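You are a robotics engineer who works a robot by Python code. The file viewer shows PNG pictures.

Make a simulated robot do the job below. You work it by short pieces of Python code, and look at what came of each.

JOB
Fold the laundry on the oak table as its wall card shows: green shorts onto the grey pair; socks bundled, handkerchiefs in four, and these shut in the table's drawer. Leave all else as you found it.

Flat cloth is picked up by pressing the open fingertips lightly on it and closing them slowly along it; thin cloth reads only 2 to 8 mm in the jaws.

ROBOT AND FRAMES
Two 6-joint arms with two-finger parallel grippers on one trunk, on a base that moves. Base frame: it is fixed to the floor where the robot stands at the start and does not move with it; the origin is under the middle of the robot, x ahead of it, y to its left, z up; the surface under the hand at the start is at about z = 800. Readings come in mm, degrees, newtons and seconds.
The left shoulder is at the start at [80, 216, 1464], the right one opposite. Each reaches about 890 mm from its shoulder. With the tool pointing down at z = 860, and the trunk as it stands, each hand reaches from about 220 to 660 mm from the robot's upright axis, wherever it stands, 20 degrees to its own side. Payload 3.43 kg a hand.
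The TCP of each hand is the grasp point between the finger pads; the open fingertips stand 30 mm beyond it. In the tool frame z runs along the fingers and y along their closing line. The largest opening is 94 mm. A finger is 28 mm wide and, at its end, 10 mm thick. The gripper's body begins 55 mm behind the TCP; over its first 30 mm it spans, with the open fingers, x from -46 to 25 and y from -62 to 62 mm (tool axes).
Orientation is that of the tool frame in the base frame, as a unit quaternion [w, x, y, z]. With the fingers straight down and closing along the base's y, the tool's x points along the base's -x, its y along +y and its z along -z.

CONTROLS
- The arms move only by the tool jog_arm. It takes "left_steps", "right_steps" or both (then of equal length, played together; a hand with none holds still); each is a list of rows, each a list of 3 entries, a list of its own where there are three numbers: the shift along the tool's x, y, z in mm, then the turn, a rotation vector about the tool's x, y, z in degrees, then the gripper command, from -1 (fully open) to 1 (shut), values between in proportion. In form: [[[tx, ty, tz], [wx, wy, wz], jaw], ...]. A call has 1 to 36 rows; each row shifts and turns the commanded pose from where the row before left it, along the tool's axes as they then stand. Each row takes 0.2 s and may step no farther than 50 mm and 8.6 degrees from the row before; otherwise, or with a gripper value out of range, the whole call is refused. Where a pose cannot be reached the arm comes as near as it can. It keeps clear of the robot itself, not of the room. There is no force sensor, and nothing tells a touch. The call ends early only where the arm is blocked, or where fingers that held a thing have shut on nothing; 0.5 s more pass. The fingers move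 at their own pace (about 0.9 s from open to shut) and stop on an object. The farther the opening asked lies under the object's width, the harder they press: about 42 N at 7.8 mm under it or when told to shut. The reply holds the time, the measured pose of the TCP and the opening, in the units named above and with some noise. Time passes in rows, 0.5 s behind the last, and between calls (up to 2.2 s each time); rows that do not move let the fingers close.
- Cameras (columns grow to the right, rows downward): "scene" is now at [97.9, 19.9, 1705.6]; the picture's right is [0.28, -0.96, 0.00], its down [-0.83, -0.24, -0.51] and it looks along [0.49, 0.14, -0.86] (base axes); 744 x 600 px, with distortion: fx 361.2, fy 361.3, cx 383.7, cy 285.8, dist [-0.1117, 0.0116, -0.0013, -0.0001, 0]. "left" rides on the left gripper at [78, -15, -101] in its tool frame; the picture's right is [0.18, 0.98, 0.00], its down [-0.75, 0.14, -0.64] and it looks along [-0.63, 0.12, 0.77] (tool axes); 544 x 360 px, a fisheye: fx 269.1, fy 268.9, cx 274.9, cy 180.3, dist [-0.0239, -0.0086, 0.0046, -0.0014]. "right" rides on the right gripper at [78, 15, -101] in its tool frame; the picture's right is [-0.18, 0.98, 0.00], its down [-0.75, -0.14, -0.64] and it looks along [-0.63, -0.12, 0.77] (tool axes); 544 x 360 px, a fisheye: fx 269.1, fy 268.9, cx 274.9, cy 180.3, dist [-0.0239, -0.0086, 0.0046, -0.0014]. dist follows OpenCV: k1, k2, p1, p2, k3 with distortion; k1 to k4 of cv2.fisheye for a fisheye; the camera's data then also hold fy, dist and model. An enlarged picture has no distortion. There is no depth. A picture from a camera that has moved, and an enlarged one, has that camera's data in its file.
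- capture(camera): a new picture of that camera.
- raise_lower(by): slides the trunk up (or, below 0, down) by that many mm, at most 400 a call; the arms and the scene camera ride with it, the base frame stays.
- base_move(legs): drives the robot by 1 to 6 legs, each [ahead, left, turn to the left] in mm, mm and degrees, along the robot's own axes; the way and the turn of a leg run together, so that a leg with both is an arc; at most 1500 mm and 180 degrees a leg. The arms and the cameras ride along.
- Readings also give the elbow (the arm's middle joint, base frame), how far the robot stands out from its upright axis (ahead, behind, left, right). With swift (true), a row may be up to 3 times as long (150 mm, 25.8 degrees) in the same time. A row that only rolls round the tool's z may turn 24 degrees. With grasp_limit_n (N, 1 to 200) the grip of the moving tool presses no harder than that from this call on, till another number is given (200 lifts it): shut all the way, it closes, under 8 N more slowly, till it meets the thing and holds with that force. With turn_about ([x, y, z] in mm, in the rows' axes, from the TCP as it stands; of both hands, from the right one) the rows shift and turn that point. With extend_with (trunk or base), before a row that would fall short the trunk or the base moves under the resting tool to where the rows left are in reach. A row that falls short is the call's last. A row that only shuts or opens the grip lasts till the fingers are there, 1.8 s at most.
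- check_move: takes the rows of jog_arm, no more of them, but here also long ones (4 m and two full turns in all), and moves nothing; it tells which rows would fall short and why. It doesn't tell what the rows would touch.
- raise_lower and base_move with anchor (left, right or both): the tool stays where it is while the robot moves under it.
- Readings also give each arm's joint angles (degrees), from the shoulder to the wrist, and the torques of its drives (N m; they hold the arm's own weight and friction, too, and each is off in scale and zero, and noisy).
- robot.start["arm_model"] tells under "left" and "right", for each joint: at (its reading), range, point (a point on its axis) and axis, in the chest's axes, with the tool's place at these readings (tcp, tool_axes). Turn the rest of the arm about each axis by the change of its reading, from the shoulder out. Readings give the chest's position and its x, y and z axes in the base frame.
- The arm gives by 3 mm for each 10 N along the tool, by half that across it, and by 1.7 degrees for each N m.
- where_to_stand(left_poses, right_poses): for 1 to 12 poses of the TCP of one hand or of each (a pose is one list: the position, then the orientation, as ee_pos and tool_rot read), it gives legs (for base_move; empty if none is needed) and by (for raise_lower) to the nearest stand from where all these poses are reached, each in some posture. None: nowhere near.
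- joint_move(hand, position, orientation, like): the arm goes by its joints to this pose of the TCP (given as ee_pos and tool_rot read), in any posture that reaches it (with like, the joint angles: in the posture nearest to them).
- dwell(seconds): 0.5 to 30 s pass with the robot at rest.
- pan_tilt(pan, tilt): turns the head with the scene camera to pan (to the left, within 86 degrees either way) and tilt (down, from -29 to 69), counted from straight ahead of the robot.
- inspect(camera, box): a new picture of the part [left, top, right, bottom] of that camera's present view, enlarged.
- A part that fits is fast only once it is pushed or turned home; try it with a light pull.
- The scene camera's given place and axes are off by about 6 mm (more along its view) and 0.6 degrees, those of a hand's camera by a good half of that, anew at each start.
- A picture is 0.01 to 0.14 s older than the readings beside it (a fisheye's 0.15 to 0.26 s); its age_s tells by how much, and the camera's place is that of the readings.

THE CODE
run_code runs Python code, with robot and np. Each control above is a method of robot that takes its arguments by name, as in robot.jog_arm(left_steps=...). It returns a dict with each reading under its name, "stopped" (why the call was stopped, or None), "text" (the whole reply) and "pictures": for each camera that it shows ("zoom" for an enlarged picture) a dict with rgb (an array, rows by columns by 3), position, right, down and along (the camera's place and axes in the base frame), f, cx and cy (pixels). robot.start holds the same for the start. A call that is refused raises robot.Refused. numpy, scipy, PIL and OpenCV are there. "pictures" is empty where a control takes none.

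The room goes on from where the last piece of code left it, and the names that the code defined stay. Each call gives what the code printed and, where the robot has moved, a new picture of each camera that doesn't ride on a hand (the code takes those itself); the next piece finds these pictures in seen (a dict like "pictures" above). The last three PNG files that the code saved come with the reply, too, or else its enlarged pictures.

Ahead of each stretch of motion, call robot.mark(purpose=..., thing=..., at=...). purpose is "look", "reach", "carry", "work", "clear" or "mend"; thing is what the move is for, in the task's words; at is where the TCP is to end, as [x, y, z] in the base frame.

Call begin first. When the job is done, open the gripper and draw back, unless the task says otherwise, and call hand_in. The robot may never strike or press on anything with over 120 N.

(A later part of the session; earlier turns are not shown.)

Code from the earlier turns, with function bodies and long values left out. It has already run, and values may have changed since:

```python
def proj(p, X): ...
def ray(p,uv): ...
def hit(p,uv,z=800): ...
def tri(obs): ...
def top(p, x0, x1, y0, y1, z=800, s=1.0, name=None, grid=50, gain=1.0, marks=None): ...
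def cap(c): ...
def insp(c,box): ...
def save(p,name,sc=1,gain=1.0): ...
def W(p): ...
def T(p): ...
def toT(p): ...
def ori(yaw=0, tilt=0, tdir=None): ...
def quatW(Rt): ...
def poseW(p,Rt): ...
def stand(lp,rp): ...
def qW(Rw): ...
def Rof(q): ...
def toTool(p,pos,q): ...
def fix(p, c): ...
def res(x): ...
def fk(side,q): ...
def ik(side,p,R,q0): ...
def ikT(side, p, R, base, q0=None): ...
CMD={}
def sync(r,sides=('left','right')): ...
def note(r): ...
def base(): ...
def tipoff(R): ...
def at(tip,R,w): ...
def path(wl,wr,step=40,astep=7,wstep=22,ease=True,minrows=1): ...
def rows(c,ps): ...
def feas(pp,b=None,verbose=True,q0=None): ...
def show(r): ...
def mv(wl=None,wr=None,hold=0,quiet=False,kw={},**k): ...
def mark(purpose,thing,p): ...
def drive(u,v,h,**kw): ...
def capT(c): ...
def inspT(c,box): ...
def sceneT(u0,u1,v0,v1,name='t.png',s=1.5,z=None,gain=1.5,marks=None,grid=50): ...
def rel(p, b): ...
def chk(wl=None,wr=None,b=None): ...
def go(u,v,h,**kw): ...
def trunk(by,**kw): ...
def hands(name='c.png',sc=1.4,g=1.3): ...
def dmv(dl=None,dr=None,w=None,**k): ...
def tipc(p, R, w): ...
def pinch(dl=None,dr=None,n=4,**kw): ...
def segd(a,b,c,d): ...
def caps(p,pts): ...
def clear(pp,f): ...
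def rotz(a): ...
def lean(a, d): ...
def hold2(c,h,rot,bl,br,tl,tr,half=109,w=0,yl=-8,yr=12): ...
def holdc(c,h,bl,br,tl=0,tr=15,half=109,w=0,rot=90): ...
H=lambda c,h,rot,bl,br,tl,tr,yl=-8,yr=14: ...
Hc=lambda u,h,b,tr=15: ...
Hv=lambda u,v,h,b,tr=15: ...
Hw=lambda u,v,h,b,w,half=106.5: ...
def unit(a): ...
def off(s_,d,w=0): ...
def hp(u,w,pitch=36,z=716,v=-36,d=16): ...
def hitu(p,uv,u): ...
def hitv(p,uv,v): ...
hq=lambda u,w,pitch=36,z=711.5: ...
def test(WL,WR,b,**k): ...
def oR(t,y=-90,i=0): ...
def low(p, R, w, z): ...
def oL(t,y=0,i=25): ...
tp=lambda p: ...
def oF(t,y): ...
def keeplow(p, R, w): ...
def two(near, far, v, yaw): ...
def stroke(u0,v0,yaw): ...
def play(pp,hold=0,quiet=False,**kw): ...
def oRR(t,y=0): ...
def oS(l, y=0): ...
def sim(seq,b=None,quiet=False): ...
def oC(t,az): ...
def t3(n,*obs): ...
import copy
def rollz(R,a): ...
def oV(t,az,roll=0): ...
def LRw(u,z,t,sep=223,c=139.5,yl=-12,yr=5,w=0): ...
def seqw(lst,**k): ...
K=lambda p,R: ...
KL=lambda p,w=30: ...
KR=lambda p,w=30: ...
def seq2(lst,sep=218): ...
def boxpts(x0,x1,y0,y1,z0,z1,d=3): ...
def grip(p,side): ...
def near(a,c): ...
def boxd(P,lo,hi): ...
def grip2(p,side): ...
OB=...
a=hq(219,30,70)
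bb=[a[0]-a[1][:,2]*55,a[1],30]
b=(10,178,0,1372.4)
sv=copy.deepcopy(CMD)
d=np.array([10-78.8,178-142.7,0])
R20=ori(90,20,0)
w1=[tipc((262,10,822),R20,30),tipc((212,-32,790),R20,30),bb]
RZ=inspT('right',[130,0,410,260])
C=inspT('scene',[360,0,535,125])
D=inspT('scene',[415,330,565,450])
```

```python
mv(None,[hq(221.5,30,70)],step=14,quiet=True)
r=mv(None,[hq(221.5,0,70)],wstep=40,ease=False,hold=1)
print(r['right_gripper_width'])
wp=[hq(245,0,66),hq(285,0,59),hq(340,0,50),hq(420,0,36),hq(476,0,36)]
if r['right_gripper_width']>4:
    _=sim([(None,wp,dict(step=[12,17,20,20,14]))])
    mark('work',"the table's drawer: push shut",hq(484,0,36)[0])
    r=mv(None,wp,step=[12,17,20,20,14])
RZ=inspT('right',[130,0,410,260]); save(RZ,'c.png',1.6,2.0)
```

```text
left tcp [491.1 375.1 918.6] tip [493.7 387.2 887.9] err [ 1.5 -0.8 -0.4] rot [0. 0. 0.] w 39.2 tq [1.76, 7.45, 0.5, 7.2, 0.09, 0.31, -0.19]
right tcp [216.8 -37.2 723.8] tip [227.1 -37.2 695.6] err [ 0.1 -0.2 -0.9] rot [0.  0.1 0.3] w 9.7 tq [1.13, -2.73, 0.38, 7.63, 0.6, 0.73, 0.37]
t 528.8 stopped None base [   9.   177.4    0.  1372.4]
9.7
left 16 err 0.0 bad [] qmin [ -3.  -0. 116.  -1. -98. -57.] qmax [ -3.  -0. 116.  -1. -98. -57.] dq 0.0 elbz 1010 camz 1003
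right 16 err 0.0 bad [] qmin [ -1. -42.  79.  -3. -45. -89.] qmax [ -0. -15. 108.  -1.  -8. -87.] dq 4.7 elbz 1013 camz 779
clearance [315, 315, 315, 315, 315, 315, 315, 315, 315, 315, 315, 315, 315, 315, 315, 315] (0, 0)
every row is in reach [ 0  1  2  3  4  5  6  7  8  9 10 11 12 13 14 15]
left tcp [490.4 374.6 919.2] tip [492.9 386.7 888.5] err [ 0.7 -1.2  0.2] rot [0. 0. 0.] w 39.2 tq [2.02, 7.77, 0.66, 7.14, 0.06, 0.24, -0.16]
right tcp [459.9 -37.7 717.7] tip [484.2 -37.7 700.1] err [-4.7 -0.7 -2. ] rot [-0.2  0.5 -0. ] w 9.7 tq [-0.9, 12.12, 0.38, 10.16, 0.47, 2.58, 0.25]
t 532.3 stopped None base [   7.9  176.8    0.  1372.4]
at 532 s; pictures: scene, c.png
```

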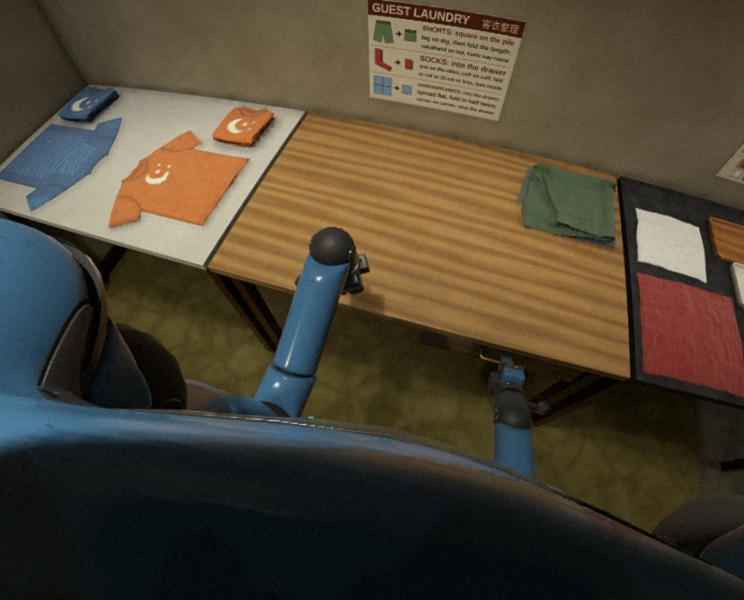

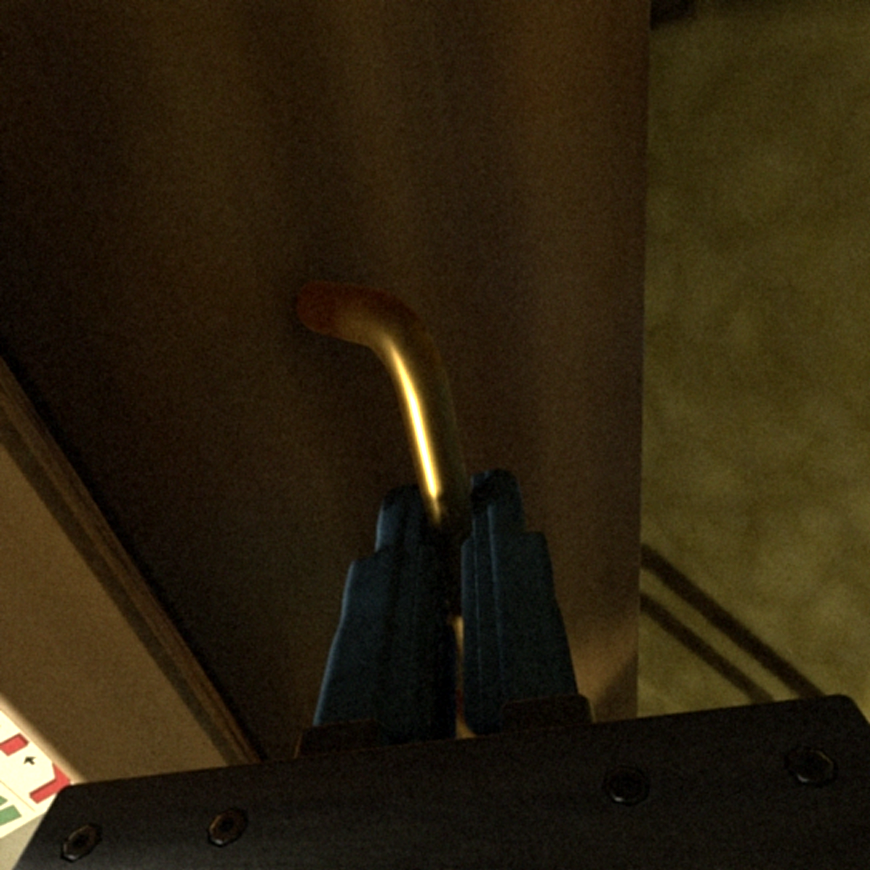

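```python
bar=lambda Z:[np.round(hit(Z,np.array(px)/1.6,711.5)[0],1).tolist() for px in ((420,390),(435,460),(318,307))]
print(bar(RZ))
r=mv(None,[hq(489,0,36)],step=5)
RZ=inspT('right',[130,0,410,260]); print(bar(RZ)); save(RZ,'c.png',1.6,2.0)
```

```text
[[469.6, -78.7, 711.5], [469.6, -64.4, 711.5], [505.5, -90.5, 711.5]]
left tcp [490.3 374.9 919.2] tip [492.8 387.  888.5] err [ 0.6 -1.   0.2] rot [0. 0. 0.] w 39.2 tq [1.83, 7.51, 0.82, 7.11, 0.04, 0.24, -0.16]
right tcp [472.7 -37.7 717.6] tip [496.9 -37.7 700. ] err [-5.  -0.7 -2.1] rot [-0.3  0.6  0. ] w 9.7 tq [-0.37, 13.08, 0.33, 10.62, 0.67, 2.42, 0.13]
t 533.4 stopped None base [   7.6  177.3    0.  1372.4]
[[482.1, -78.8, 711.5], [482.2, -64.5, 711.5], [518.0, -90.5, 711.5]]
at 533 s; pictures: scene, c.png
```

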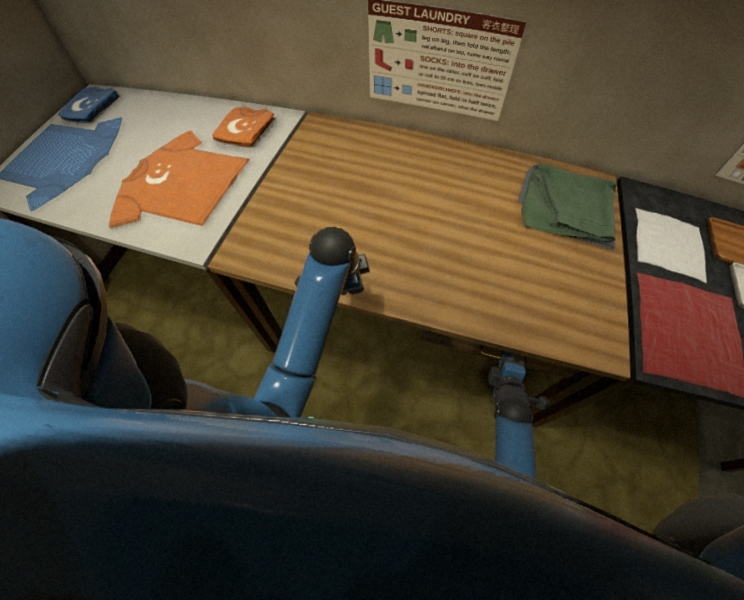

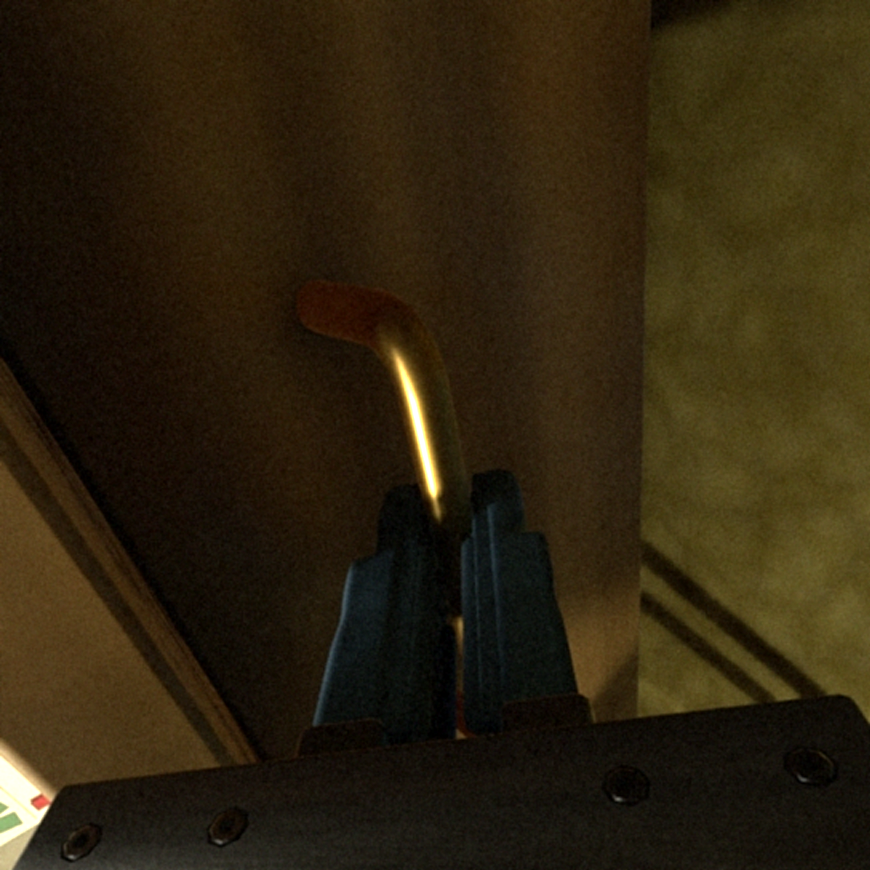

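```python
r=mv(None,[hq(493,0,36)],step=4)
RZ=inspT('right',[130,0,410,260]); print(bar(RZ)); save(RZ,'c.png',1.2,2.0)
```

```text
left tcp [489.2 374.8 919.7] tip [491.8 386.9 889. ] err [-0.4 -1.   0.7] rot [ 0.  -0.2  0. ] w 39.2 tq [1.71, 7.07, 0.54, 7.3, 0.04, 0.26, -0.12]
right tcp [473.1 -37.7 717.6] tip [497.4 -37.7 700. ] err [-8.6 -0.7 -2.1] rot [-0.3  0.6  0. ] w 9.7 tq [-0.02, 17.03, 0.41, 11.69, 0.75, 2.87, 0.09]
t 534.1 stopped None base [   5.9  177.3   -0.  1372.4]
[[482.7, -78.8, 711.5], [482.7, -64.4, 711.5], [518.4, -90.6, 711.5]]
at 534 s; pictures: scene, c.png
```

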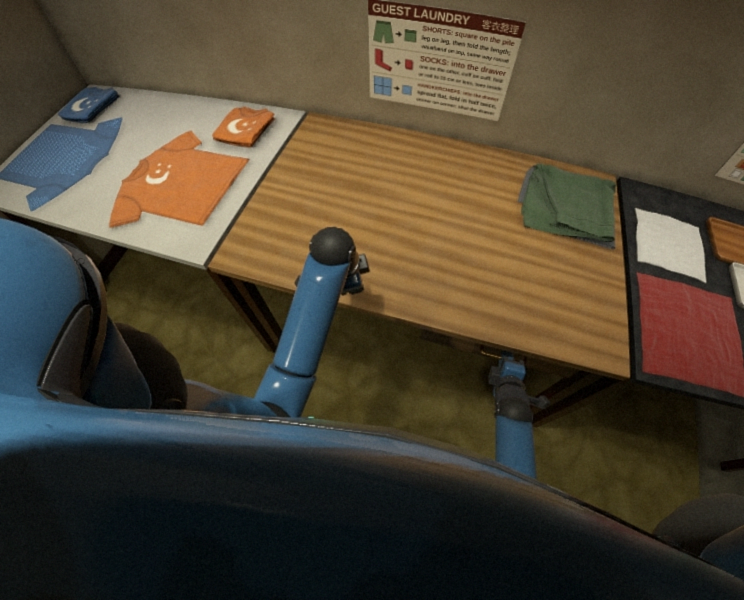

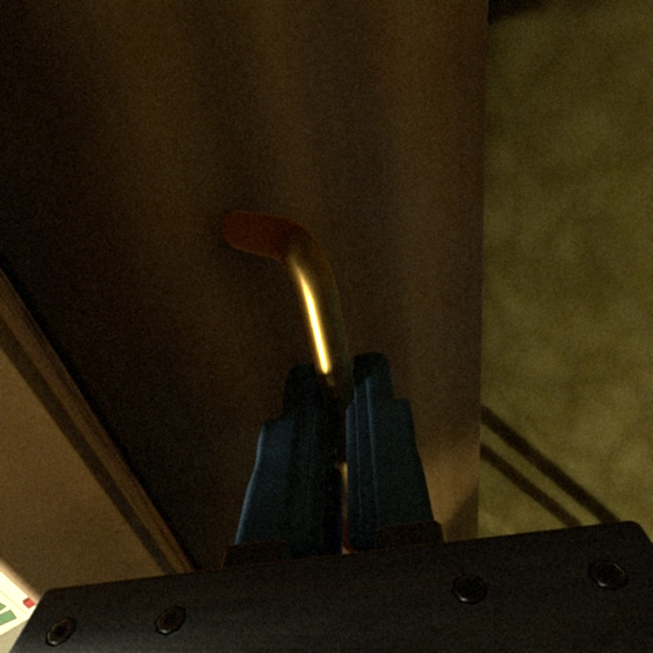

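```python
mark('clear',"the table's drawer",(360,-60,820))
mv(None,[hq(486,30,36,z=710)],hold=2,wstep=30,step=8,quiet=True)
L0=CMD['left']
wr=[hq(456,30,z=727),tipc((410,-45,760),ori(90,45,0),60),tipc((370,-60,830),ori(90,28,0),94)]
wl=[L0,[L0[0]+np.array([-35,0,18.]),L0[1],66],[L0[0]+np.array([-85,0,35.]),L0[1],94]]
pp,f=sim([(wl,wr,dict(step=[14,26,32]))])
print(min(int(boxd(grip2(p,'right'),*OB['table'])) for p in pp['right']))
r=mv(wl,wr,step=[14,26,32],hold=2)
RZ=inspT('right',[100,0,440,280]); save(RZ,'c.png',1.4,2.0)
G=inspT('scene',[500,145,640,260]); save(G,'a.png',1.4,1.5)
D=inspT('scene',[400,300,640,420]); save(D,'b.png',1.4,2.0)
```

```text
left 9 err 0.0 bad [] qmin [  -4.  -11.  116.   -1. -105.  -57.] qmax [ -3.  -0. 134.  -1. -98. -56.] dq 3.8 elbz 1008 camz 1003
right 9 err 0.0 bad [] qmin [ -0. -31.  78.  -1. -69. -98.] qmax [  7. -14. 126.   4. -10. -88.] dq 14.4 elbz 1012 camz 779
clearance [315, 315, 315, 315, 315, 314, 314, 312, 311] (0, 0)
every row is in reach [0 1 2 3 4 5 6 7 8]
15
left tcp [405.6 375.2 953.7] tip [408.1 387.3 923. ] err [ 0.9 -0.6 -0.3] rot [-0.  -0.2 -0. ] w 94.0 tq [1.86, 4.45, 0.65, 6.65, 0.07, 0.25, -0.18]
right tcp [355.8 -60.3 856.1] tip [369.9 -60.3 829.6] err [-0.1 -0.3 -0.4] rot [-0.2  0.2  0.2] w 93.7 tq [1.48, 1.3, 0.15, 7.69, 0.46, 0.77, 0.01]
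t 537.6 stopped None base [   8.8  177.6    0.  1372.4]
at 538 s; pictures: scene, c.png, a.png, b.png
```

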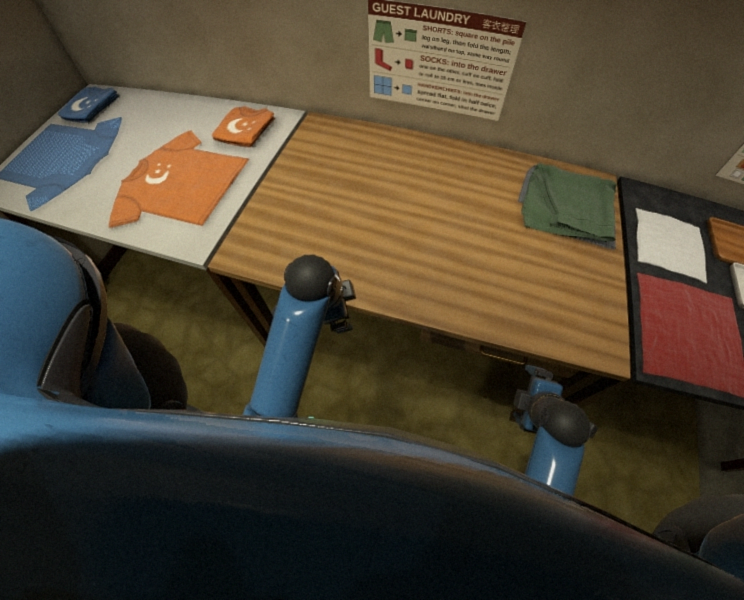

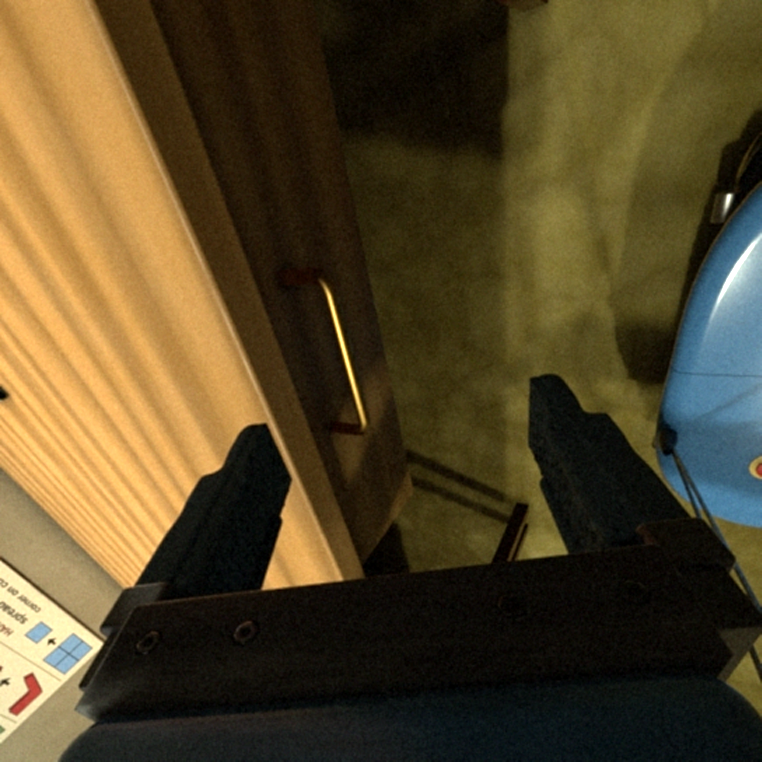

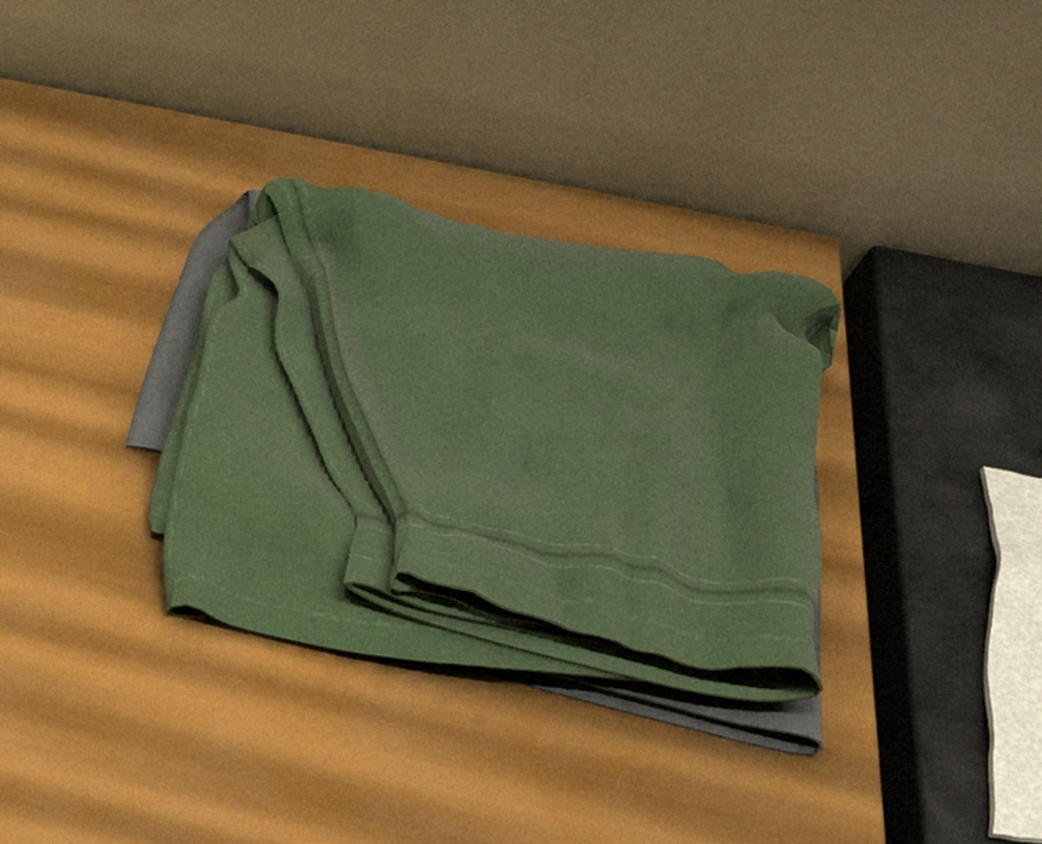

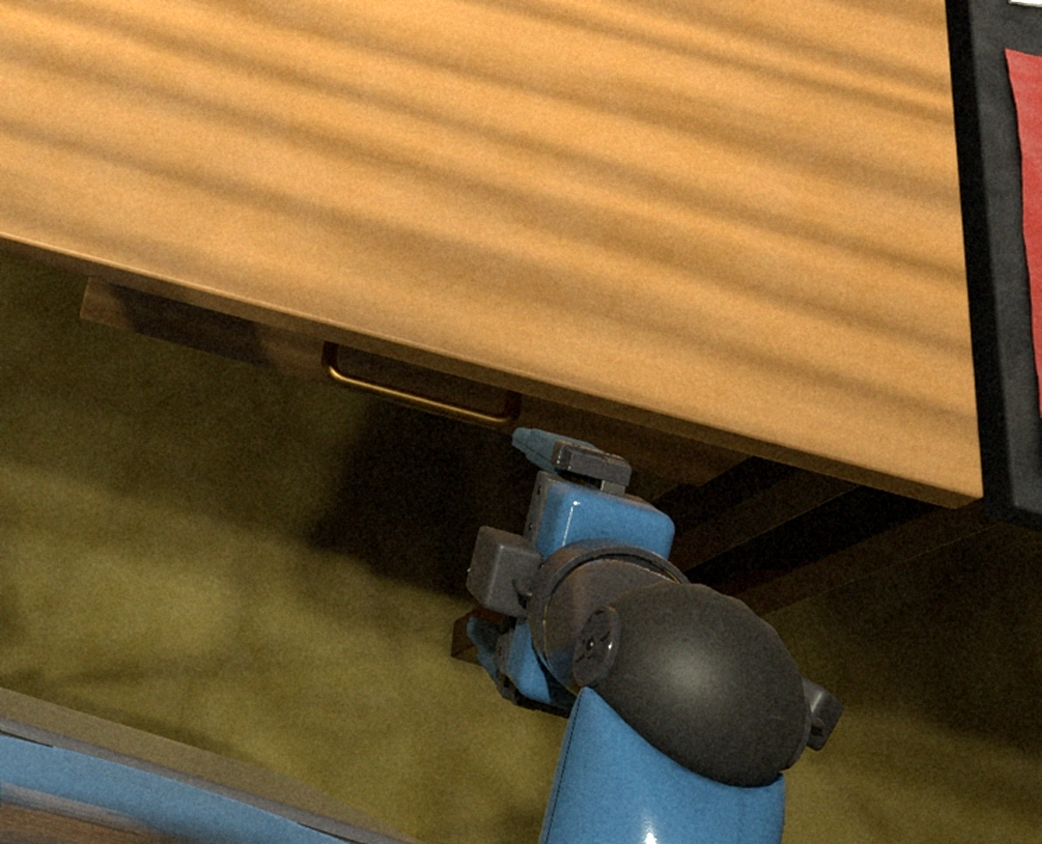

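```python
print([np.round(hit(RZ,np.array(px)/1.4,711.5)[0],1).tolist() for px in ((334,315),(347,362),(360,408))])
print([np.round(hit(D,np.array(px)/1.4,711.5)[0],1).tolist() for px in ((380,390),(460,413))])
```

```text
[[483.6, -65.4, 711.5], [483.3, -31.7, 711.5], [482.6, 6.8, 711.5]]
[[481.4, -6.3, 711.5], [480.6, -58.3, 711.5]]
at 538 s; pictures: none, as the robot has not moved
```

Request:
hand_in()

```text
Handed in.
```

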